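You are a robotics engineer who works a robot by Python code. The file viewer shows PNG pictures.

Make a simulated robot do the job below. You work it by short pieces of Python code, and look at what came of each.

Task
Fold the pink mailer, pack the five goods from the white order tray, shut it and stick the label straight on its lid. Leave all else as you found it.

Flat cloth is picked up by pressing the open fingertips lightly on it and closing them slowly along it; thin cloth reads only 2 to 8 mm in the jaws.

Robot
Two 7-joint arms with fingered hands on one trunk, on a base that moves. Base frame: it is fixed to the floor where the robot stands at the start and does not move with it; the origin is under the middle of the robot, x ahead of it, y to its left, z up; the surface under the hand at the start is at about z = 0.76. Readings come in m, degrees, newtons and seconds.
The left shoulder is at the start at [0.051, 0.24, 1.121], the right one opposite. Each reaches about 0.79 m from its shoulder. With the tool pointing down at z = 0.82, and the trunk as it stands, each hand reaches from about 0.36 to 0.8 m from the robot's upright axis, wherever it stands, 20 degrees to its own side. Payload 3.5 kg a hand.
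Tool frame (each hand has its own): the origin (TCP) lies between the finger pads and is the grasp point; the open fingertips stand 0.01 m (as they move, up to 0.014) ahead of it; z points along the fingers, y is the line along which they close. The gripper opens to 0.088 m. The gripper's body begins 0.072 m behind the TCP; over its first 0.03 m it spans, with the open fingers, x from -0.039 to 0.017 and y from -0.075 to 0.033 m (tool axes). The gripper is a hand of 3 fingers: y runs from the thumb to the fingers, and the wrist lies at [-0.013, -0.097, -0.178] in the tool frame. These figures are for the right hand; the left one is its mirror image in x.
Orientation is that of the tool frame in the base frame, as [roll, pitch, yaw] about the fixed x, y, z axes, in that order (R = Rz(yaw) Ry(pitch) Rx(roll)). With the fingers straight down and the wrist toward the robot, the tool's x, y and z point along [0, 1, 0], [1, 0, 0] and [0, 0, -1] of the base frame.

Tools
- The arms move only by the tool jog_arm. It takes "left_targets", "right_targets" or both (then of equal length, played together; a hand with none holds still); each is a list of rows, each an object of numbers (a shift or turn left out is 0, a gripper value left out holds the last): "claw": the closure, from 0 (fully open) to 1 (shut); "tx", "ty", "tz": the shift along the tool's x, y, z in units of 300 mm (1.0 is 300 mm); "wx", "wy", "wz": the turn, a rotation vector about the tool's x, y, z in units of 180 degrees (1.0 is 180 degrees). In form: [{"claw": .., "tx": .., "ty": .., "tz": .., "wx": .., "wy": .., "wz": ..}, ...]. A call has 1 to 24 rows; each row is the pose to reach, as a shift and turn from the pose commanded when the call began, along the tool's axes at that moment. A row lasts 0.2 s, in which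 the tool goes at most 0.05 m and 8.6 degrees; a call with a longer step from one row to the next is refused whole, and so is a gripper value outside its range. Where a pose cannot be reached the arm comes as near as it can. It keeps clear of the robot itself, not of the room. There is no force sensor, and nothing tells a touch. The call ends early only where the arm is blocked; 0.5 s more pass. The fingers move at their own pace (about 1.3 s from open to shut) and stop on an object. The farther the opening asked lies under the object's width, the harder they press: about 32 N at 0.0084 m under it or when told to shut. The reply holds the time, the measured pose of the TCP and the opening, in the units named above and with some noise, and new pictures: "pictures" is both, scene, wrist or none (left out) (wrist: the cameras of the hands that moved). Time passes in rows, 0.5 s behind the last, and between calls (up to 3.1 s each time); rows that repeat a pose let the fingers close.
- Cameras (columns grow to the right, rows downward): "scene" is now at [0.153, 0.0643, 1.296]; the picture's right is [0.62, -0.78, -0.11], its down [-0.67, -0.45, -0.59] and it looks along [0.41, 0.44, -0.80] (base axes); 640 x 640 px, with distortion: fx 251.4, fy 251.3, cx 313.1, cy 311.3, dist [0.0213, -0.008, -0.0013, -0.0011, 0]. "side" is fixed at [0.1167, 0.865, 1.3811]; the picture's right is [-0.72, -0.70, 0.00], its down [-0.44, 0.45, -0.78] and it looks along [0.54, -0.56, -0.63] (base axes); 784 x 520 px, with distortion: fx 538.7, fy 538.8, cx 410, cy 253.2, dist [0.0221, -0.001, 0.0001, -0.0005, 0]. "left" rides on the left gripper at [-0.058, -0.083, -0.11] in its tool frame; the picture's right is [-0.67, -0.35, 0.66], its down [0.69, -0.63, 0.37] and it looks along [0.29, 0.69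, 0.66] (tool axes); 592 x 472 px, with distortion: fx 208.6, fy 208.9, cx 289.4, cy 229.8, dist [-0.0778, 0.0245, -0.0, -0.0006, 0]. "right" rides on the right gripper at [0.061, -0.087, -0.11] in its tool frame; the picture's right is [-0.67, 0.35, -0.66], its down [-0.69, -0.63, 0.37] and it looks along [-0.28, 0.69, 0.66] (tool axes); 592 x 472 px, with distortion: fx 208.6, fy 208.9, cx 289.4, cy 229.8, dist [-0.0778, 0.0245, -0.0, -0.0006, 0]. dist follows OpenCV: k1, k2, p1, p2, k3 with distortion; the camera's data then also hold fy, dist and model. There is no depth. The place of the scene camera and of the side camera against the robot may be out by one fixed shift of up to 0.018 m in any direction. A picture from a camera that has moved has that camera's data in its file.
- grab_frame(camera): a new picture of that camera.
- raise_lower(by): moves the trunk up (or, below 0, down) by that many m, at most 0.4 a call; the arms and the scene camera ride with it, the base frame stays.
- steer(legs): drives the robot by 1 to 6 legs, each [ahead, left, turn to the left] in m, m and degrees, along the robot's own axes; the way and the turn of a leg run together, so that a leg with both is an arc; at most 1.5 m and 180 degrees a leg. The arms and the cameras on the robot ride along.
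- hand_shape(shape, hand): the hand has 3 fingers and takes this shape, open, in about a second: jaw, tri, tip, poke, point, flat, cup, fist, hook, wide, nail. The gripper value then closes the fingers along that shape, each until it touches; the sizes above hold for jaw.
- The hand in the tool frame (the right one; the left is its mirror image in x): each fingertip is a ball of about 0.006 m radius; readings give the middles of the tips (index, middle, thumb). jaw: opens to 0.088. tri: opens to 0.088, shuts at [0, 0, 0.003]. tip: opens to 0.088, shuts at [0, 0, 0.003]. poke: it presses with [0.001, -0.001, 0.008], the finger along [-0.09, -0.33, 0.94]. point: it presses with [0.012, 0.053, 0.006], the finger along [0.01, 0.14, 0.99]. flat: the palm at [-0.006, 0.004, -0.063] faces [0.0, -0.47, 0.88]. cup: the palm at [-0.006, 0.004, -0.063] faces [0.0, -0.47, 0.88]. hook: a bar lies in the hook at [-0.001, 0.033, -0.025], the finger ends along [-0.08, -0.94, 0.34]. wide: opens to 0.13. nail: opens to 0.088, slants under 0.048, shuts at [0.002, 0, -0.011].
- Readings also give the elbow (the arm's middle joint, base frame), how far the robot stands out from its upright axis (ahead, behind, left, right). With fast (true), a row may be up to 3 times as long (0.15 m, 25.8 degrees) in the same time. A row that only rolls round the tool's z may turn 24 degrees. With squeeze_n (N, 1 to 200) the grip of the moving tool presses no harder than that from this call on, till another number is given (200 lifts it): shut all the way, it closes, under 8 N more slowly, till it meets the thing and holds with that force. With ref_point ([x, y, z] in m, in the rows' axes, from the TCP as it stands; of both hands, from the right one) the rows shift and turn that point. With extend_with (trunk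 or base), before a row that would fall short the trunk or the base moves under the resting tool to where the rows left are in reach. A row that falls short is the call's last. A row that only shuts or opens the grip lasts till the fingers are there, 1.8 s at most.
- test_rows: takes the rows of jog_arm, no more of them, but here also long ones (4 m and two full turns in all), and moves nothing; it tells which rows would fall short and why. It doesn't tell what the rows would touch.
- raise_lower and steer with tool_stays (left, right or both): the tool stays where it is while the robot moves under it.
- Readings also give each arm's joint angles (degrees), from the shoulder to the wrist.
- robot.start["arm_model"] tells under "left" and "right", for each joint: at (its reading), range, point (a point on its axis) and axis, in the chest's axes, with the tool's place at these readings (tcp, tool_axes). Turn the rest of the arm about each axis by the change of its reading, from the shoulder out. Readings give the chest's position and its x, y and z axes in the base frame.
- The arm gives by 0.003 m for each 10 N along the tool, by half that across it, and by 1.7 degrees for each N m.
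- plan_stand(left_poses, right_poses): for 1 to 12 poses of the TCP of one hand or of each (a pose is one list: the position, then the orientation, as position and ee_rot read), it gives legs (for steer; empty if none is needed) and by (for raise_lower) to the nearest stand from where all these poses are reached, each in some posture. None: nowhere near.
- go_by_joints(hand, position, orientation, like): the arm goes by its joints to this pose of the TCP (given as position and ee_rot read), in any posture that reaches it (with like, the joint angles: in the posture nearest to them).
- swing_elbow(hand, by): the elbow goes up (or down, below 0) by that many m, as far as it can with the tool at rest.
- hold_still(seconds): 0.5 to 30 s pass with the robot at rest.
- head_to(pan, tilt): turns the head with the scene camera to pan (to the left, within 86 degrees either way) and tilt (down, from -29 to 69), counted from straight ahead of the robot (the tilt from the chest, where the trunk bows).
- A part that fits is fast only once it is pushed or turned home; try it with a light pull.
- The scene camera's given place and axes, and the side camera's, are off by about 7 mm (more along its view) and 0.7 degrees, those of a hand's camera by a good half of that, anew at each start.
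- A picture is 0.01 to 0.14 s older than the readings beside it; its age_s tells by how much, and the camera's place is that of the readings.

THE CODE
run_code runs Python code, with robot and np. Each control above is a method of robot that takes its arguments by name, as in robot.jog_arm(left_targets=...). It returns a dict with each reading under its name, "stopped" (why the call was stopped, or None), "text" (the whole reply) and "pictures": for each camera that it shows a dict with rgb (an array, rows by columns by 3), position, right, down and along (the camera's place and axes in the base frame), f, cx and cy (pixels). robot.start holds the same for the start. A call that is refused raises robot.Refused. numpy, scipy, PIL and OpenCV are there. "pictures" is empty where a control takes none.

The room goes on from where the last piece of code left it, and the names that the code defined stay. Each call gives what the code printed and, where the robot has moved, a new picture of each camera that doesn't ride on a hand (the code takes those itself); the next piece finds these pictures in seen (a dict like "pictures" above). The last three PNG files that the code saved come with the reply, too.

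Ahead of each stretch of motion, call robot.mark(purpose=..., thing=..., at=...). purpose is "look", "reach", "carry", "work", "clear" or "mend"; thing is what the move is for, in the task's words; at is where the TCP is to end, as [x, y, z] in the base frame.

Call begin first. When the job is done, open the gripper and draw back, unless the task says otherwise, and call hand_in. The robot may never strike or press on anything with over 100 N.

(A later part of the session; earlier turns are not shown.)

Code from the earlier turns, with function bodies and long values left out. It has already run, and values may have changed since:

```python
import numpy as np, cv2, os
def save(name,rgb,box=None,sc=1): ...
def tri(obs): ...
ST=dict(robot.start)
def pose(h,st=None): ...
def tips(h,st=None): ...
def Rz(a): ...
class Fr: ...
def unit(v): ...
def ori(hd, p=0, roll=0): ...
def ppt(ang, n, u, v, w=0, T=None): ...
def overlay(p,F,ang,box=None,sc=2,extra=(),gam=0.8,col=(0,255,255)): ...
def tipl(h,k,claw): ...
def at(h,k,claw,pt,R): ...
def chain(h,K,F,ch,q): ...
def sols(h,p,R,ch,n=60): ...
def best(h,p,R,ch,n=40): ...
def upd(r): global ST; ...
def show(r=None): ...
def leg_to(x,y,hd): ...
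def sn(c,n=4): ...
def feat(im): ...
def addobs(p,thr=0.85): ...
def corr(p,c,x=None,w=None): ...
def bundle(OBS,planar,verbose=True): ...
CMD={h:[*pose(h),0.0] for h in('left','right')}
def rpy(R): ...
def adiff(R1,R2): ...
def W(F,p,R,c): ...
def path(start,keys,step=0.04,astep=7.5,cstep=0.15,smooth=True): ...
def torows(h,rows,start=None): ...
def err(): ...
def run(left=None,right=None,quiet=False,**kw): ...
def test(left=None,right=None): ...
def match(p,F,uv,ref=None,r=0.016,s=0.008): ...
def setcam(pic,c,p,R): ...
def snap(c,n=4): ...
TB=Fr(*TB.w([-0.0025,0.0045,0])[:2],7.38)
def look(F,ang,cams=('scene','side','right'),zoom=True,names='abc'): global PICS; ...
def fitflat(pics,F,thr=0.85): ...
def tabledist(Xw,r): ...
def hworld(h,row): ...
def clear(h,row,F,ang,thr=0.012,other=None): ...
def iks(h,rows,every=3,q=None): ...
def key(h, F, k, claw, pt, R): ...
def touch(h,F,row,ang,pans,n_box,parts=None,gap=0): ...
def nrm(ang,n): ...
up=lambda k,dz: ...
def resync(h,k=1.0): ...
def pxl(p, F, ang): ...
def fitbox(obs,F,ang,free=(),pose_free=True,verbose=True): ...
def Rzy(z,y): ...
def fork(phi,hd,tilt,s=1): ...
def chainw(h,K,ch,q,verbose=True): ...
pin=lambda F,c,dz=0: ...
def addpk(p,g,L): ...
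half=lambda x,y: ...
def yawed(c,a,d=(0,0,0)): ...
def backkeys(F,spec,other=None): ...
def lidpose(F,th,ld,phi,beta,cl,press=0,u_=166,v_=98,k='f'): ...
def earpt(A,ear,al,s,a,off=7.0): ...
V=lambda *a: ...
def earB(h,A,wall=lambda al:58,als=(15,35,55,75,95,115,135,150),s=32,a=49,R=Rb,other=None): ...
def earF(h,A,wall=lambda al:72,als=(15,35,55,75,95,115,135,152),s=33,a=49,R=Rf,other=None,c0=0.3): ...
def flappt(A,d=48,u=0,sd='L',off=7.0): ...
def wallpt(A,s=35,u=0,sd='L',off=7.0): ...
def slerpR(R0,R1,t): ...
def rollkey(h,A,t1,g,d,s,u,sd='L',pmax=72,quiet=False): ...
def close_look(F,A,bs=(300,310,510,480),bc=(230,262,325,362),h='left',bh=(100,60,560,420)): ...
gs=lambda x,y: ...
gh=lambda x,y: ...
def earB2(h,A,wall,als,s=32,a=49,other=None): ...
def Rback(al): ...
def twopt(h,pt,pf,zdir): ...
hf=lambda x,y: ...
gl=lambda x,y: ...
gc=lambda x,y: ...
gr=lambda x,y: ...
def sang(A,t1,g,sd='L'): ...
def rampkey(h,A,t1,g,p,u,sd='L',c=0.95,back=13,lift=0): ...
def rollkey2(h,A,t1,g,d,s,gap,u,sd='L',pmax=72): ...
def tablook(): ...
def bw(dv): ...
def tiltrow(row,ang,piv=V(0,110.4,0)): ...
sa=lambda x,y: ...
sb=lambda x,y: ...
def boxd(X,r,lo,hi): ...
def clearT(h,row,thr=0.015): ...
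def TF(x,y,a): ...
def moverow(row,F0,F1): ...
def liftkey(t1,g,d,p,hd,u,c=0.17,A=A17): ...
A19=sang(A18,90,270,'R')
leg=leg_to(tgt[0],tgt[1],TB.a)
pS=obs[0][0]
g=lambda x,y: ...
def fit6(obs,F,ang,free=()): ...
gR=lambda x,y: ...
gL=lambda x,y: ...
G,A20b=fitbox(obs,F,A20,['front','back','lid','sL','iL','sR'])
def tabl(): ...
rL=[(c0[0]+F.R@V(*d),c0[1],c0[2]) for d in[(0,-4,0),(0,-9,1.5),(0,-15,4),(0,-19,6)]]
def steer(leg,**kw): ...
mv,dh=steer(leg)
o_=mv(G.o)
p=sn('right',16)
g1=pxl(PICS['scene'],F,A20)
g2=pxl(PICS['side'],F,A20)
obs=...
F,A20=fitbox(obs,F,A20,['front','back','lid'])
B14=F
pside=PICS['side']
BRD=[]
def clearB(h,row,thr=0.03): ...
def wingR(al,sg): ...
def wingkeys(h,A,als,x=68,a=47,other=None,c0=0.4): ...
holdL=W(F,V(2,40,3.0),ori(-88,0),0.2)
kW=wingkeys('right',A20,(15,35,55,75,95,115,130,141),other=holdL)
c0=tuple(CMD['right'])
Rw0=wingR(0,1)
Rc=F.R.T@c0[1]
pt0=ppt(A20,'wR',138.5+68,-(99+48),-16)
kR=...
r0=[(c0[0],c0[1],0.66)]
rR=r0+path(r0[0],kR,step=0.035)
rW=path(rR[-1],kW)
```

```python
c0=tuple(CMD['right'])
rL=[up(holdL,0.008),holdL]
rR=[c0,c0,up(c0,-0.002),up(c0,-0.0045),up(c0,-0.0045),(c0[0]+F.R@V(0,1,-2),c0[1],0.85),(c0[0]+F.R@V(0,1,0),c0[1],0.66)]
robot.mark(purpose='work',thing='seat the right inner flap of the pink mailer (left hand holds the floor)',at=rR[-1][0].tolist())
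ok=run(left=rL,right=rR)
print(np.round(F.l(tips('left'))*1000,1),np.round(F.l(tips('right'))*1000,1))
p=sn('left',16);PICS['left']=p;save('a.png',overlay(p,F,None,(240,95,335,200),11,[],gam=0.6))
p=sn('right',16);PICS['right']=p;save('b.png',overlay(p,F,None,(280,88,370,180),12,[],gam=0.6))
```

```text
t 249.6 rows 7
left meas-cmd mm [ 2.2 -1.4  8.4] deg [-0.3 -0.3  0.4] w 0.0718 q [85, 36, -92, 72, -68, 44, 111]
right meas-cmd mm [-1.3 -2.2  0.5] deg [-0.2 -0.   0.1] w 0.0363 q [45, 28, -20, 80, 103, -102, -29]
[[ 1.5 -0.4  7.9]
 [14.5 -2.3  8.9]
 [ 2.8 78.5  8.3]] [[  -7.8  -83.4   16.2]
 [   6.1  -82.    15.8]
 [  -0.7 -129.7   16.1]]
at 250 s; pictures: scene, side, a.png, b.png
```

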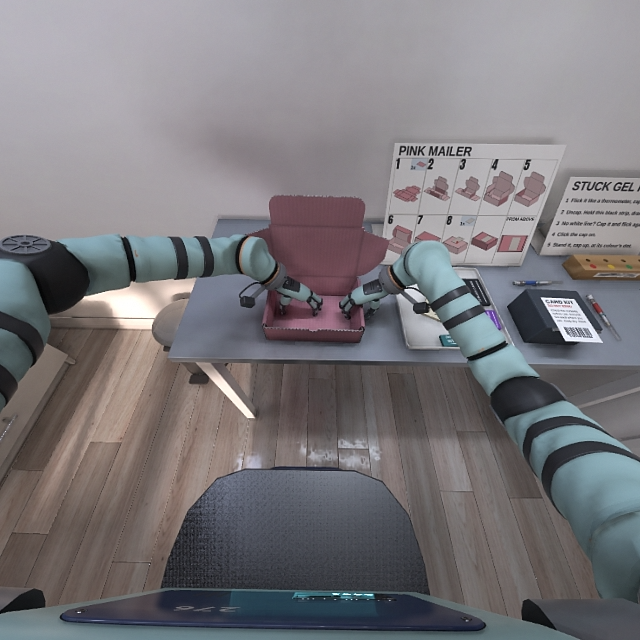

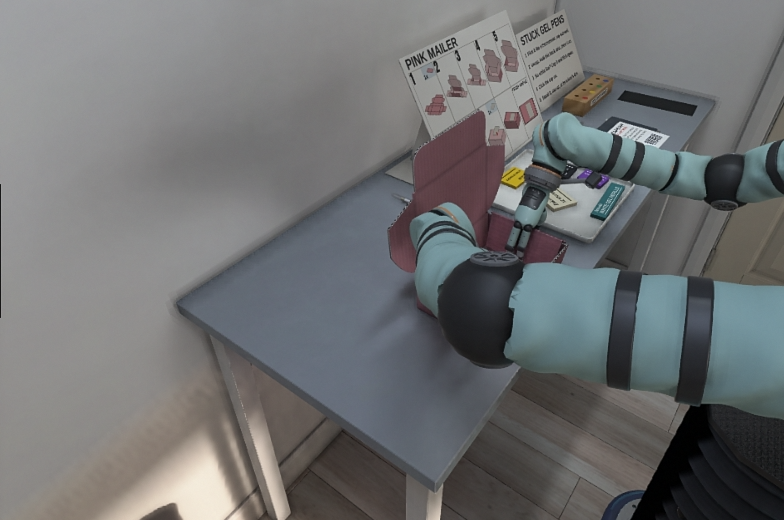

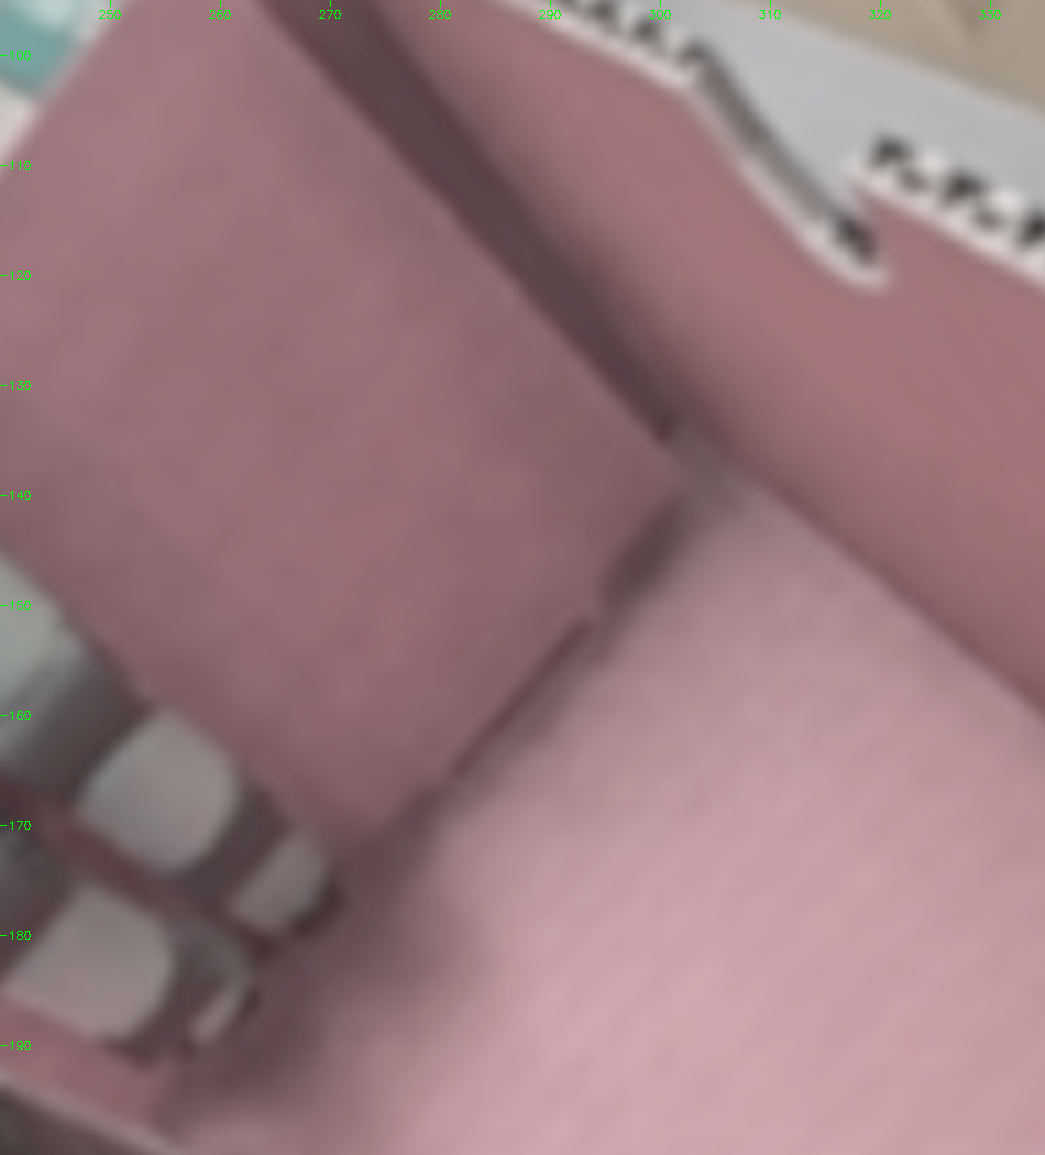

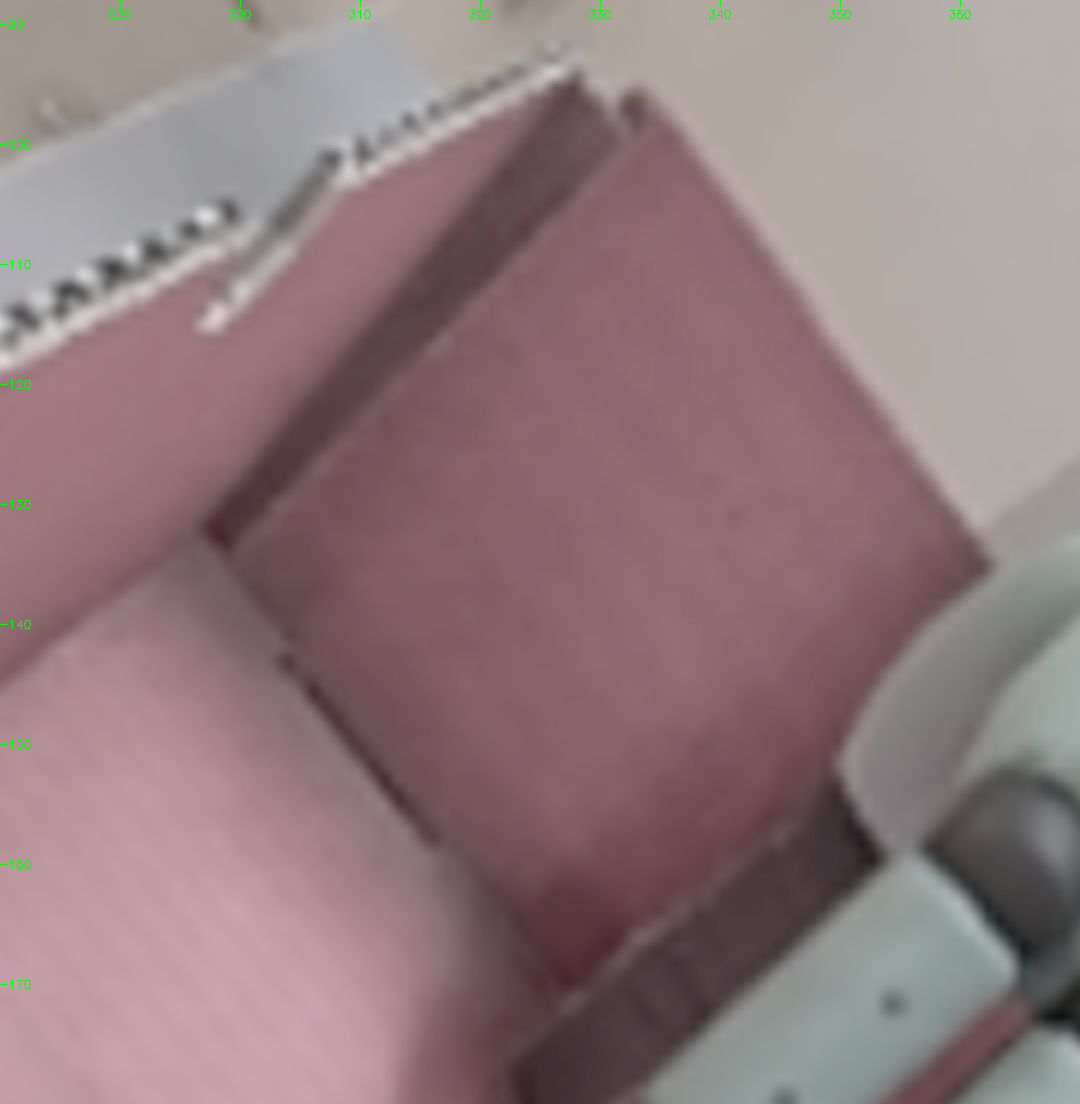

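```python
c0=tuple(CMD['right'])
rR=[(c0[0]+F.R@V(*d),c0[1],c0[2]) for d in[(0,-6,0),(0,-12,0),(0,-17,-1),(0,-21,-3),(0,-23,-5.5),(0,-23,-7),(0,-23,-7)]]
robot.mark(purpose='mend',thing='push the right inner flap of the pink mailer into its slots',at=rR[-1][0].tolist())
ok=run(right=rR)
print(np.round(F.l(tips('left'))*1000,1),np.round(F.l(tips('right'))*1000,1),np.round(np.array(ST['right_fingertips'])*1000,1))
def tabr():
    p=sn('left',16);PICS['left']=p;save('a.png',overlay(p,F,None,(240,95,335,200),11,[],gam=0.6))
    p=sn('right',16);PICS['right']=p;save('b.png',overlay(p,F,None,(200,70,380,250),6,[],gam=0.6))
tabr()
```

```text
t 251.7 rows 7
left meas-cmd mm [ 1.9 -1.7  8.6] deg [ 0.1 -0.3  0.3] w 0.0677 q [85, 36, -93, 72, -69, 44, 111]
right meas-cmd mm [-1.8  0.8  3.6] deg [ 0.  0. -0.] w 0.0326 q [44, 29, -19, 79, 105, -102, -32]
[[ 0.6 -2.1  7.4]
 [14.7 -3.   8.9]
 [ 2.7 74.   8.7]] [[  -7.9 -106.3   11.5]
 [   7.3 -105.7   12.1]
 [  -0.9 -149.7   12.1]] [[  5.2  21.4   3.3]
 [-10.   21.4   2.7]
 [ -0.1 -22.2   1.2]]
at 252 s; pictures: scene, side, a.png, b.png
```

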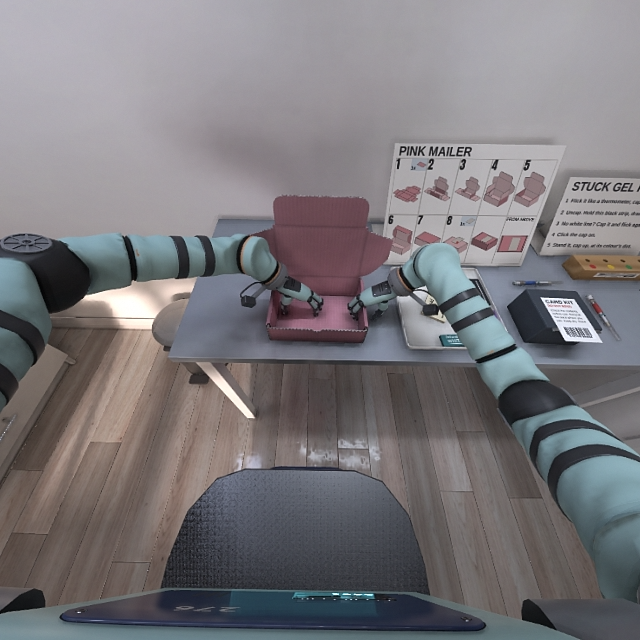

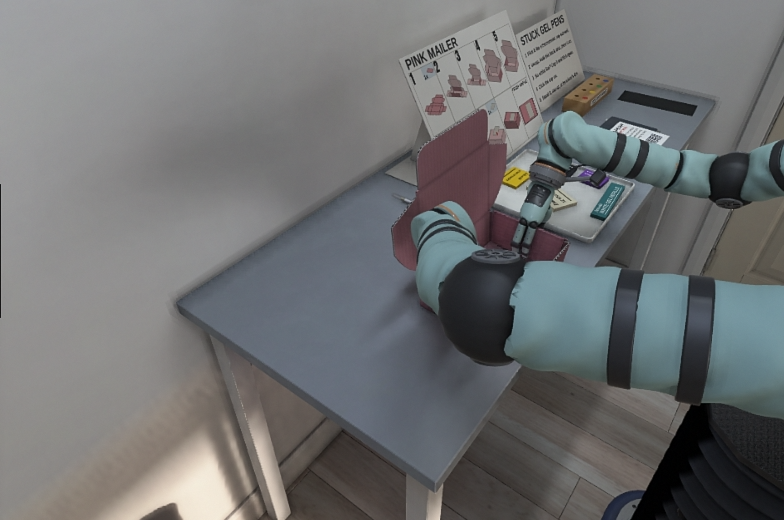

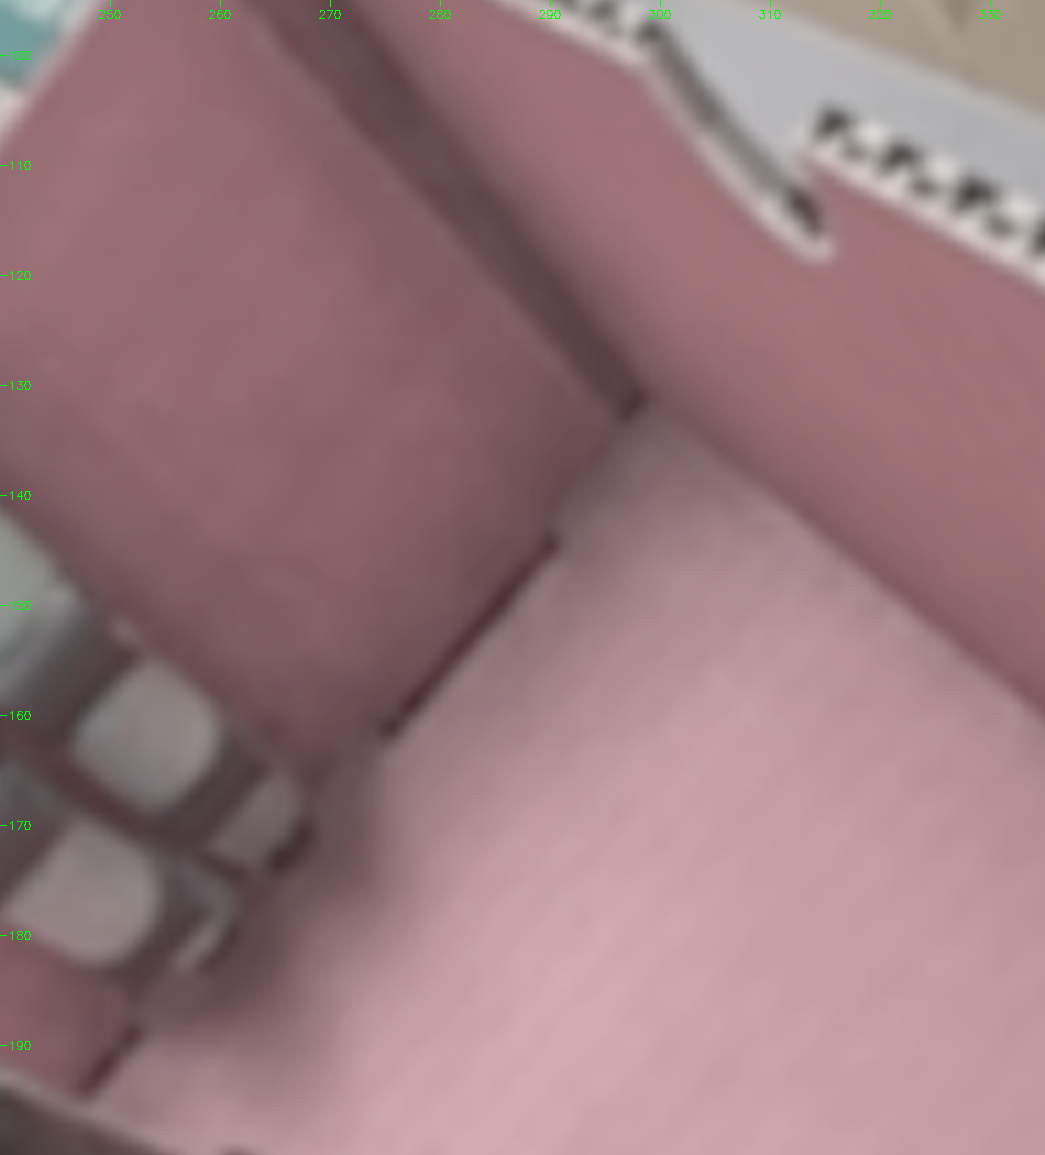

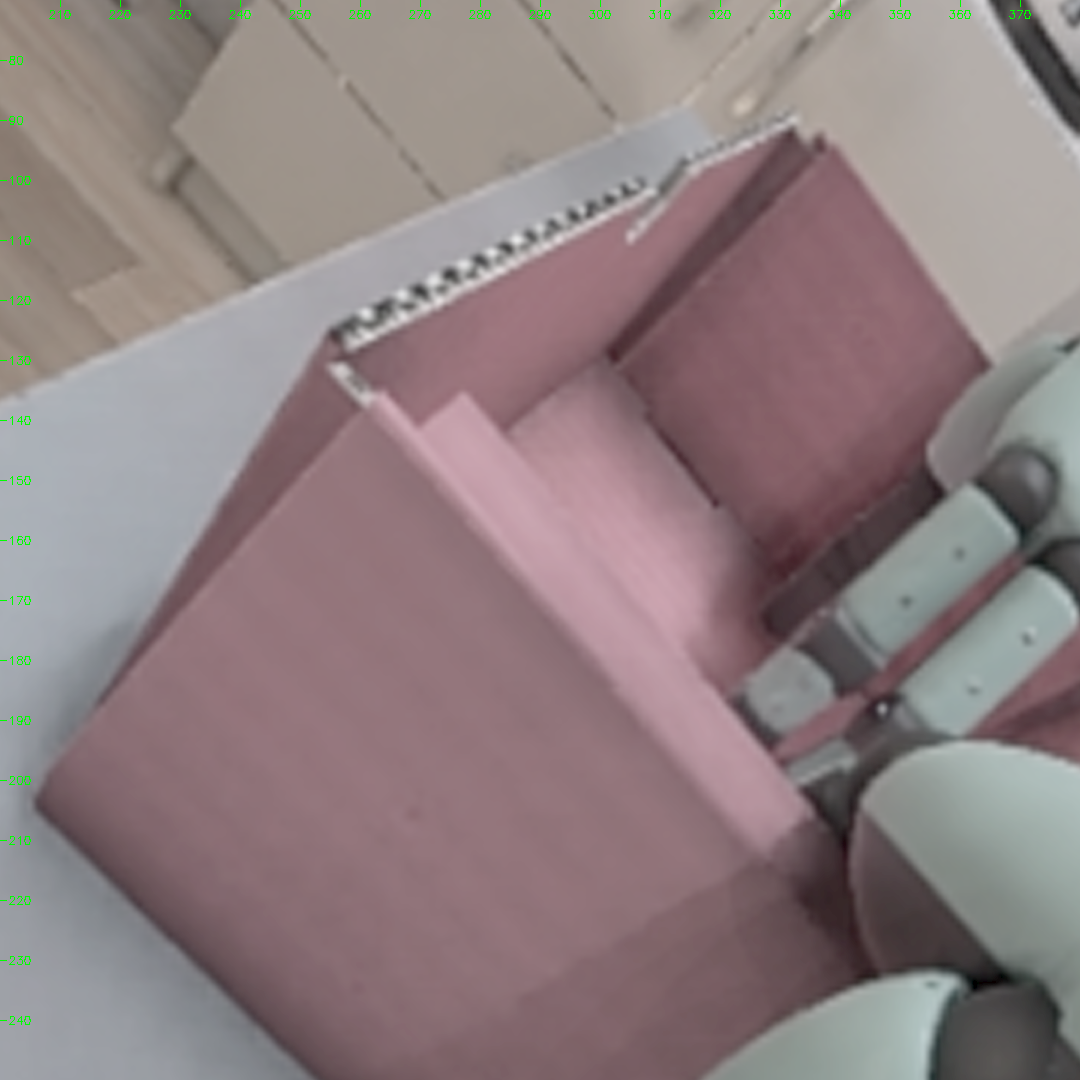

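```python
c0=tuple(CMD['right'])
rR=[(c0[0]+F.R@V(*d),c0[1],c) for d,c in[((0,0,-1.5),0.66),((0,1,-1.5),0.5),((0,2,-1.5),0.42),((0,2,3),0.42),((0,3,12),0.42)]]
robot.mark(purpose='clear',thing='right inner flap of the pink mailer',at=rR[-1][0].tolist())
ok=run(right=rR)
print(np.round(F.l(tips('left'))*1000,1),np.round(F.l(tips('right'))*1000,1))
tabr()
```

```text
t 254.0 rows 5
left meas-cmd mm [ 1.5 -2.7  7.9] deg [ 0.1 -0.3  0.3] w 0.0665 q [85, 36, -93, 72, -69, 44, 111]
right meas-cmd mm [-1.8 -2.1 -1.2] deg [-0.1 -0.  -0. ] w 0.0498 q [44, 30, -20, 81, 106, -103, -30]
[[ 0.1 -3.1  6.7]
 [13.7 -3.4  7.8]
 [ 1.8 75.   7.8]] [[  -8.4  -97.1   19.1]
 [   5.6  -96.2   20.1]
 [  -0.6 -159.1   18.3]]
at 254 s; pictures: scene, side, a.png, b.png
```

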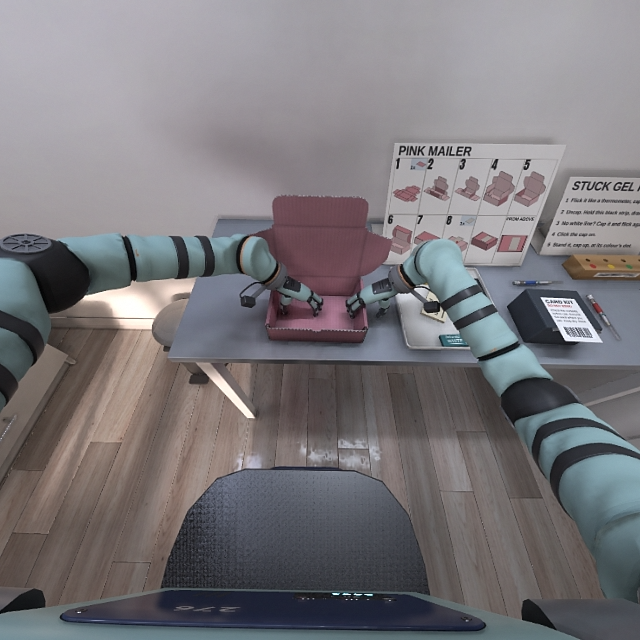

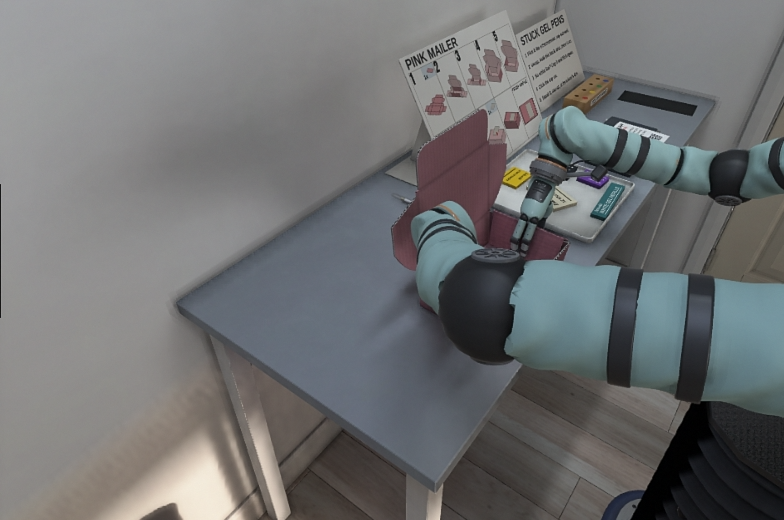

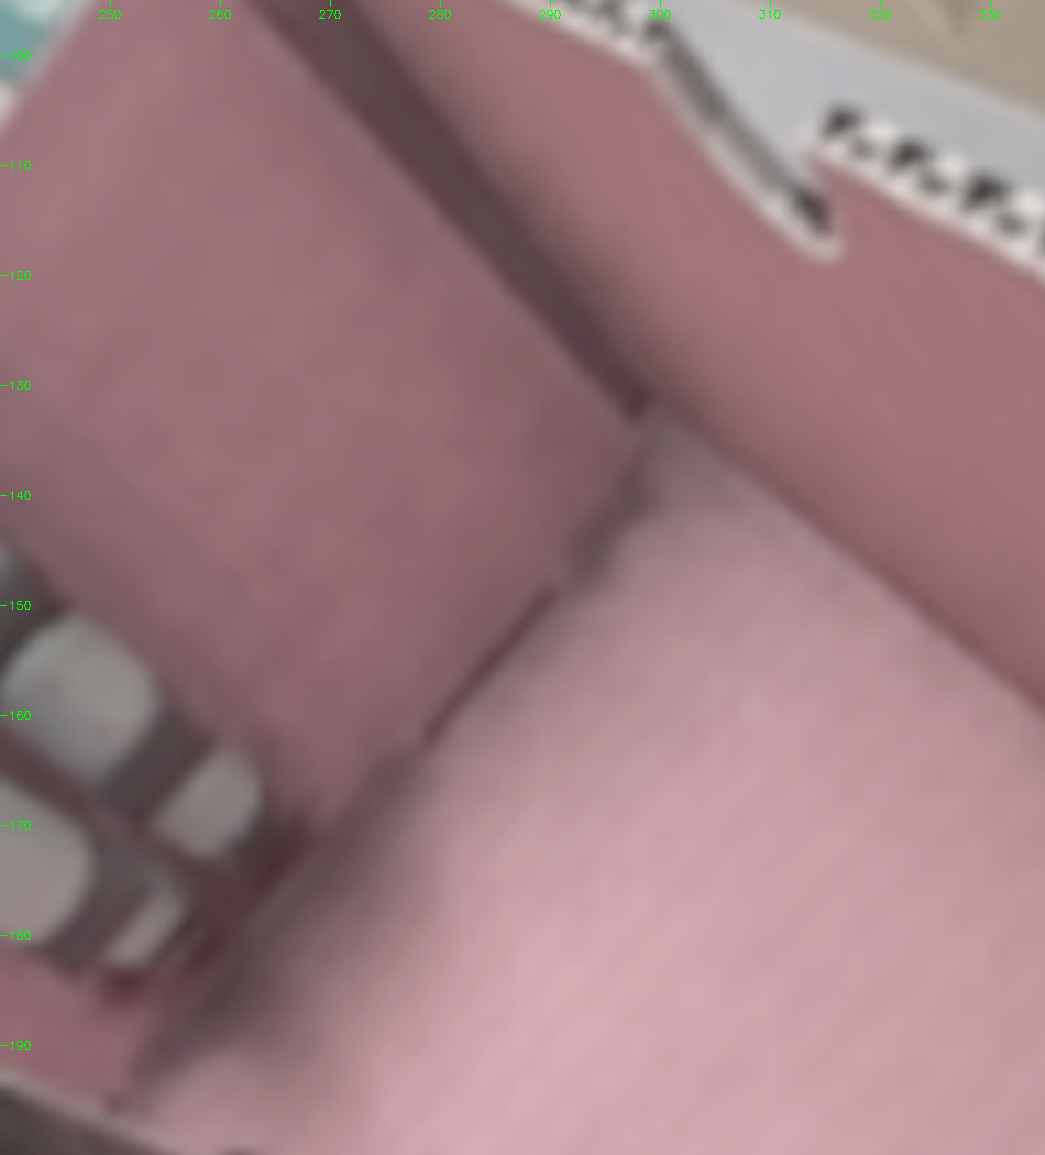

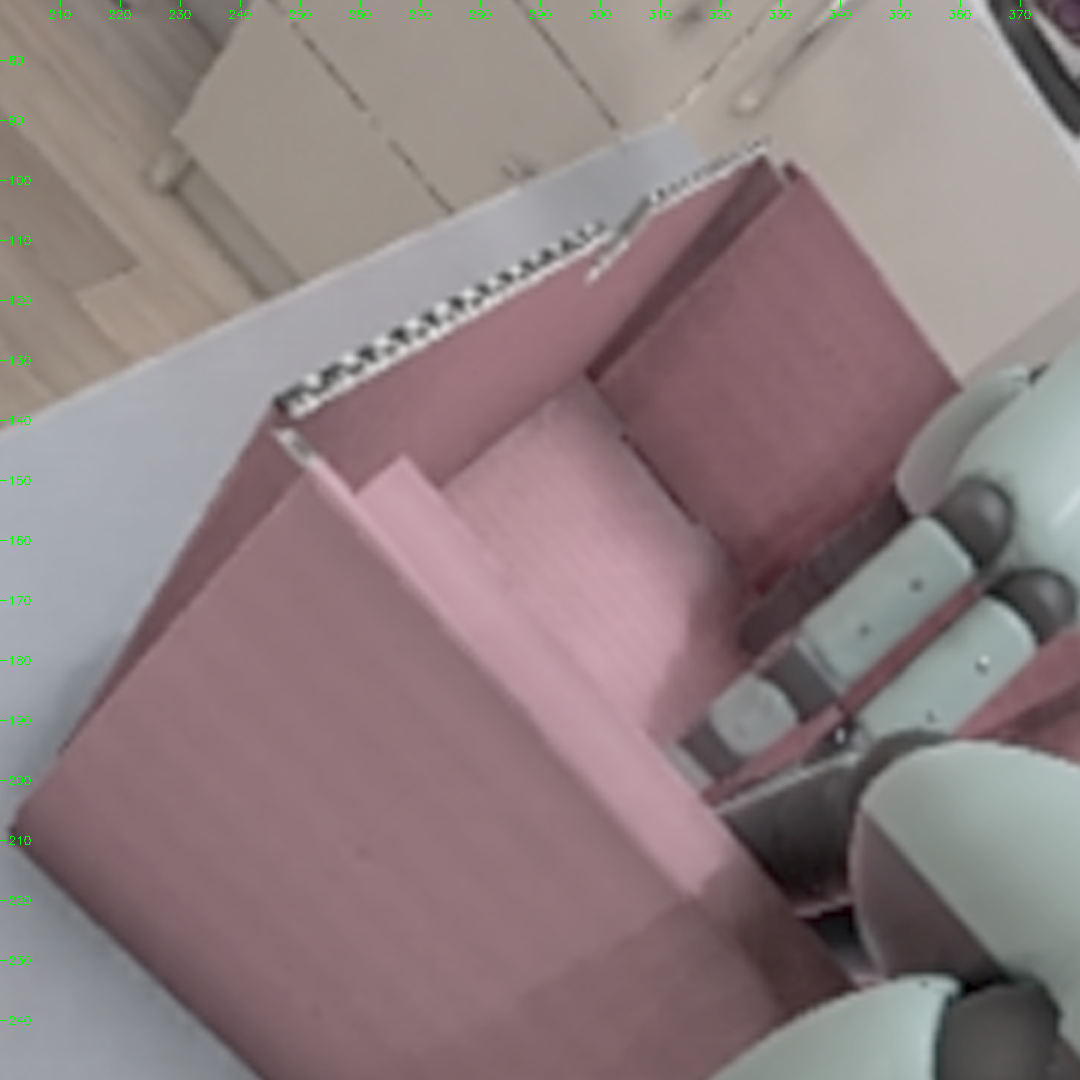

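```python
F=Fr(*(B14.w(V(0,-8,0))[:2]),B14.a);B15=F
cr=tuple(CMD['right']);cl=tuple(CMD['left']);Rr=F.R.T@cr[1]
print(np.round(F.l(tips('left'))*1000,1),np.round(F.l(tips('right'))*1000,1),np.round(F.l(cl[0])*1000,1),np.round(F.l(cr[0]+cr[1]@tipl('right','f',cr[2]))*1000,1))
rR=[key('right',F,'f',c,V(1,v,z),Rr) for c,v,z in[(0.56,-86,20),(0.68,-86,19),(0.75,-87,18),(0.75,-91,17),(0.75,-95,16),(0.75,-99,15),(0.75,-101,13.5),(0.75,-102,12),(0.75,-102,11.5),(0.75,-102,11.5)]]
rL=[(cl[0]+F.R@V(0,v,z),cl[1],cl[2]) for v,z in[(0,6),(2,10),(5,10),(8,10),(11,10),(13,10),(15,9),(16,8.5),(16,8),(16,8)]]
robot.mark(purpose='mend',thing='press both inner flaps of the pink mailer home',at=rR[-1][0].tolist())
ok=run(left=rL,right=rR)
print(np.round(F.l(tips('left'))*1000,1),np.round(F.l(tips('right'))*1000,1),np.round(np.array(ST['right_fingertips'])*1000,1),np.round(np.array(ST['left_fingertips'])*1000,1))
tabr();PUSH=dict(PICS)
```

```text
[[ 0.1  4.9  6.7]
 [13.7  4.6  7.8]
 [ 1.8 83.   7.8]] [[  -8.4  -89.1   19.1]
 [   5.6  -88.2   20.1]
 [  -0.6 -151.1   18.3]] [ 2. 48.  3.] [  0.6 -86.1  20.9]
t 256.5 rows 10
left meas-cmd mm [ 1.2 -5.2  1.4] deg [0.4 0.1 0.2] w 0.072 q [85, 38, -93, 74, -69, 44, 111]
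right meas-cmd mm [-1.   1.1  2.2] deg [ 0.2 -0.1  0.2] w 0.0237 q [44, 30, -20, 80, 105, -102, -31]
[[-1.1 17.9  7.9]
 [13.1 18.2  9. ]
 [ 0.9 99.6  9.9]] [[  -6.4  -97.5   12.6]
 [   7.7  -96.7   12.9]
 [  -0.2 -136.1   12.2]] [[  4.3  20.4   4.2]
 [ -9.8  20.6   3.9]
 [ -0.2 -18.5   3.1]] [[ -5.4  40.7   4.2]
 [  8.8  41.    3.1]
 [ -0.2 -40.9   2.8]]
at 256 s; pictures: scene, side, a.png, b.png
```

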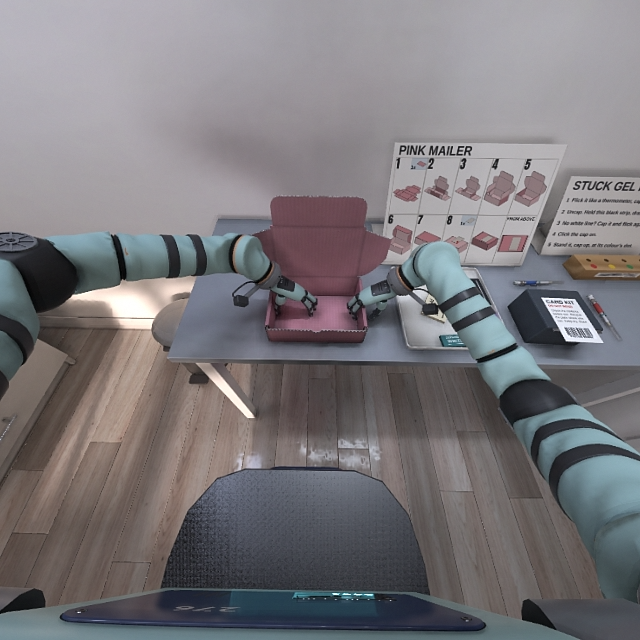

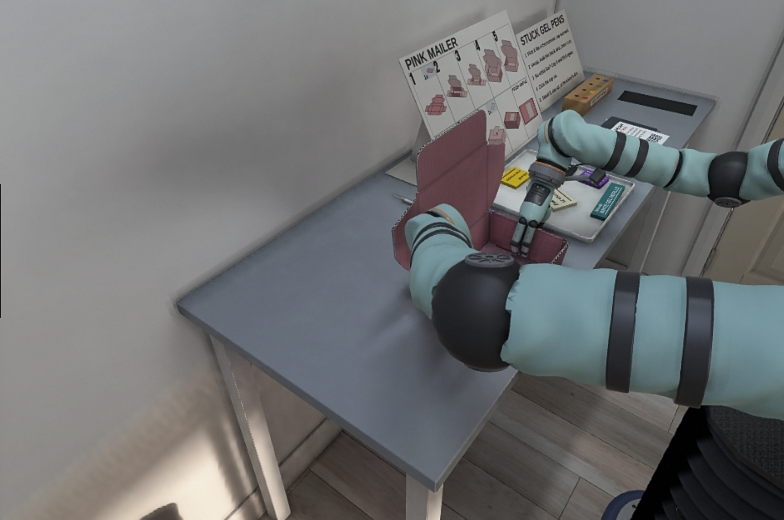

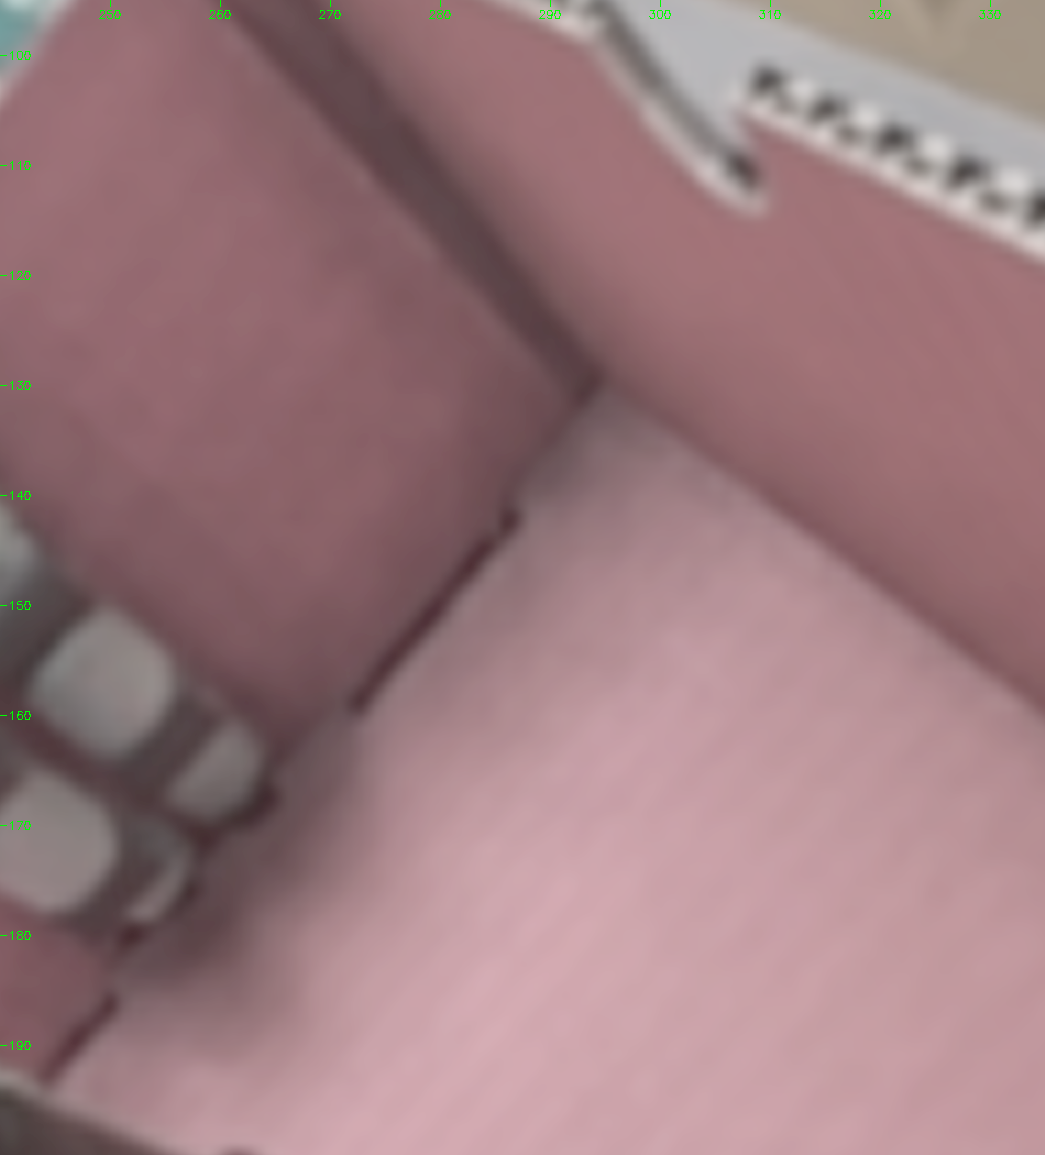

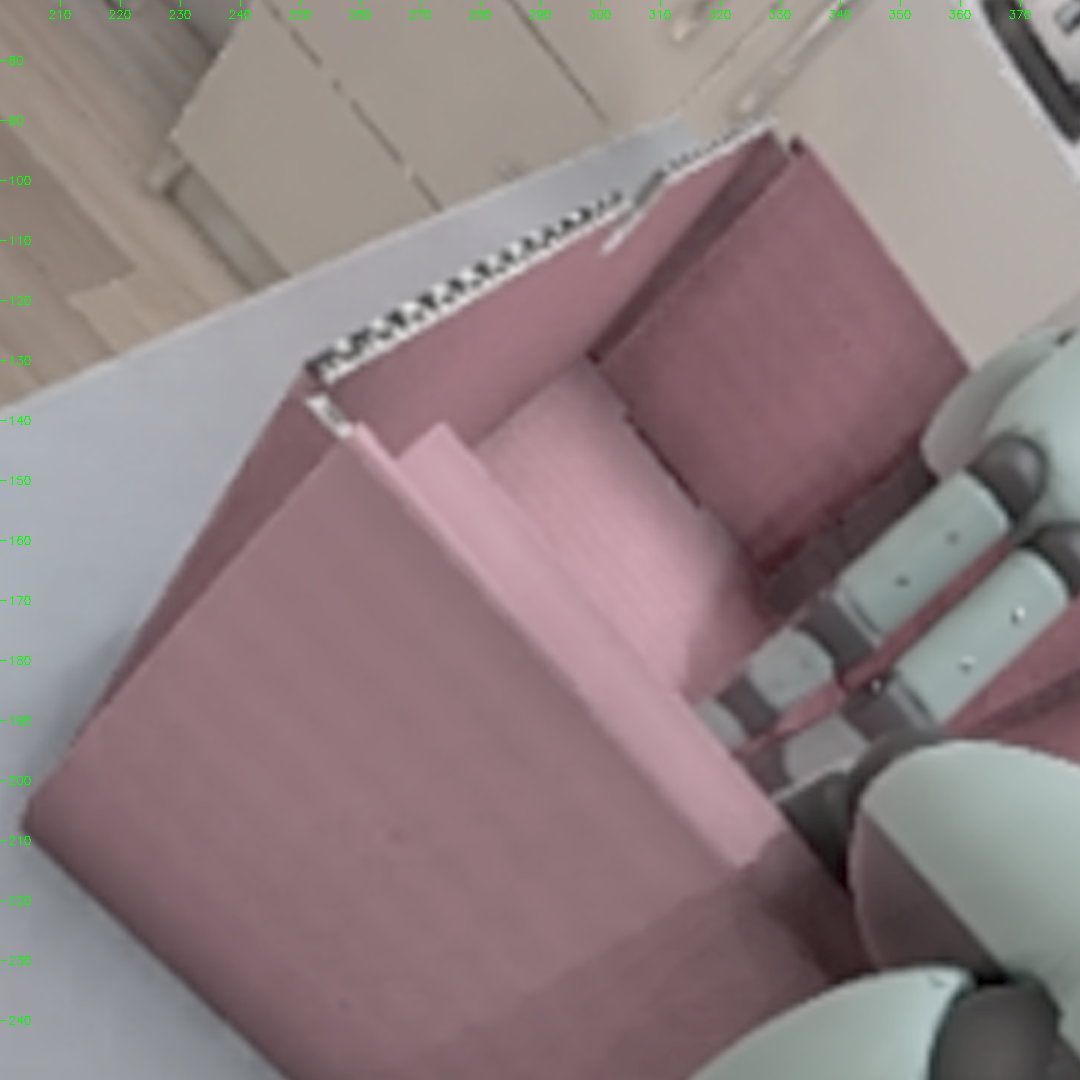

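```python
cr=tuple(CMD['right']);cl=tuple(CMD['left'])
rR=[(cr[0]+F.R@V(0,v,z),cr[1],cr[2]) for v,z in[(3,0),(6,0),(10,0.5),(14,1.5)]]
rL=[(cl[0]+F.R@V(0,v,z),cl[1],cl[2]) for v,z in[(-3,0),(-7,0),(-12,0.5),(-18,1)]]
robot.mark(purpose='clear',thing='inner flaps of the pink mailer',at=rR[-1][0].tolist())
ok=run(left=rL,right=rR)
print(np.round(F.l(tips('left'))*1000,1),np.round(F.l(tips('right'))*1000,1))
tabr()
```

```text
t 258.5 rows 4
left meas-cmd mm [ 1.4 -1.2  1.3] deg [0.2 0.  0.2] w 0.0717 q [86, 37, -93, 74, -69, 44, 112]
right meas-cmd mm [-1.6 -2.5  0.6] deg [-0.3  0.1 -0.1] w 0.0219 q [44, 29, -21, 81, 104, -101, -30]
[[-0.6  3.8  9. ]
 [13.8  2.2  9.6]
 [ 1.7 95.7 14.3]] [[  -7.8  -90.1   12.2]
 [   5.6  -90.5   11.9]
 [  -1.3 -125.8   12.3]]
at 259 s; pictures: scene, side, a.png, b.png
```

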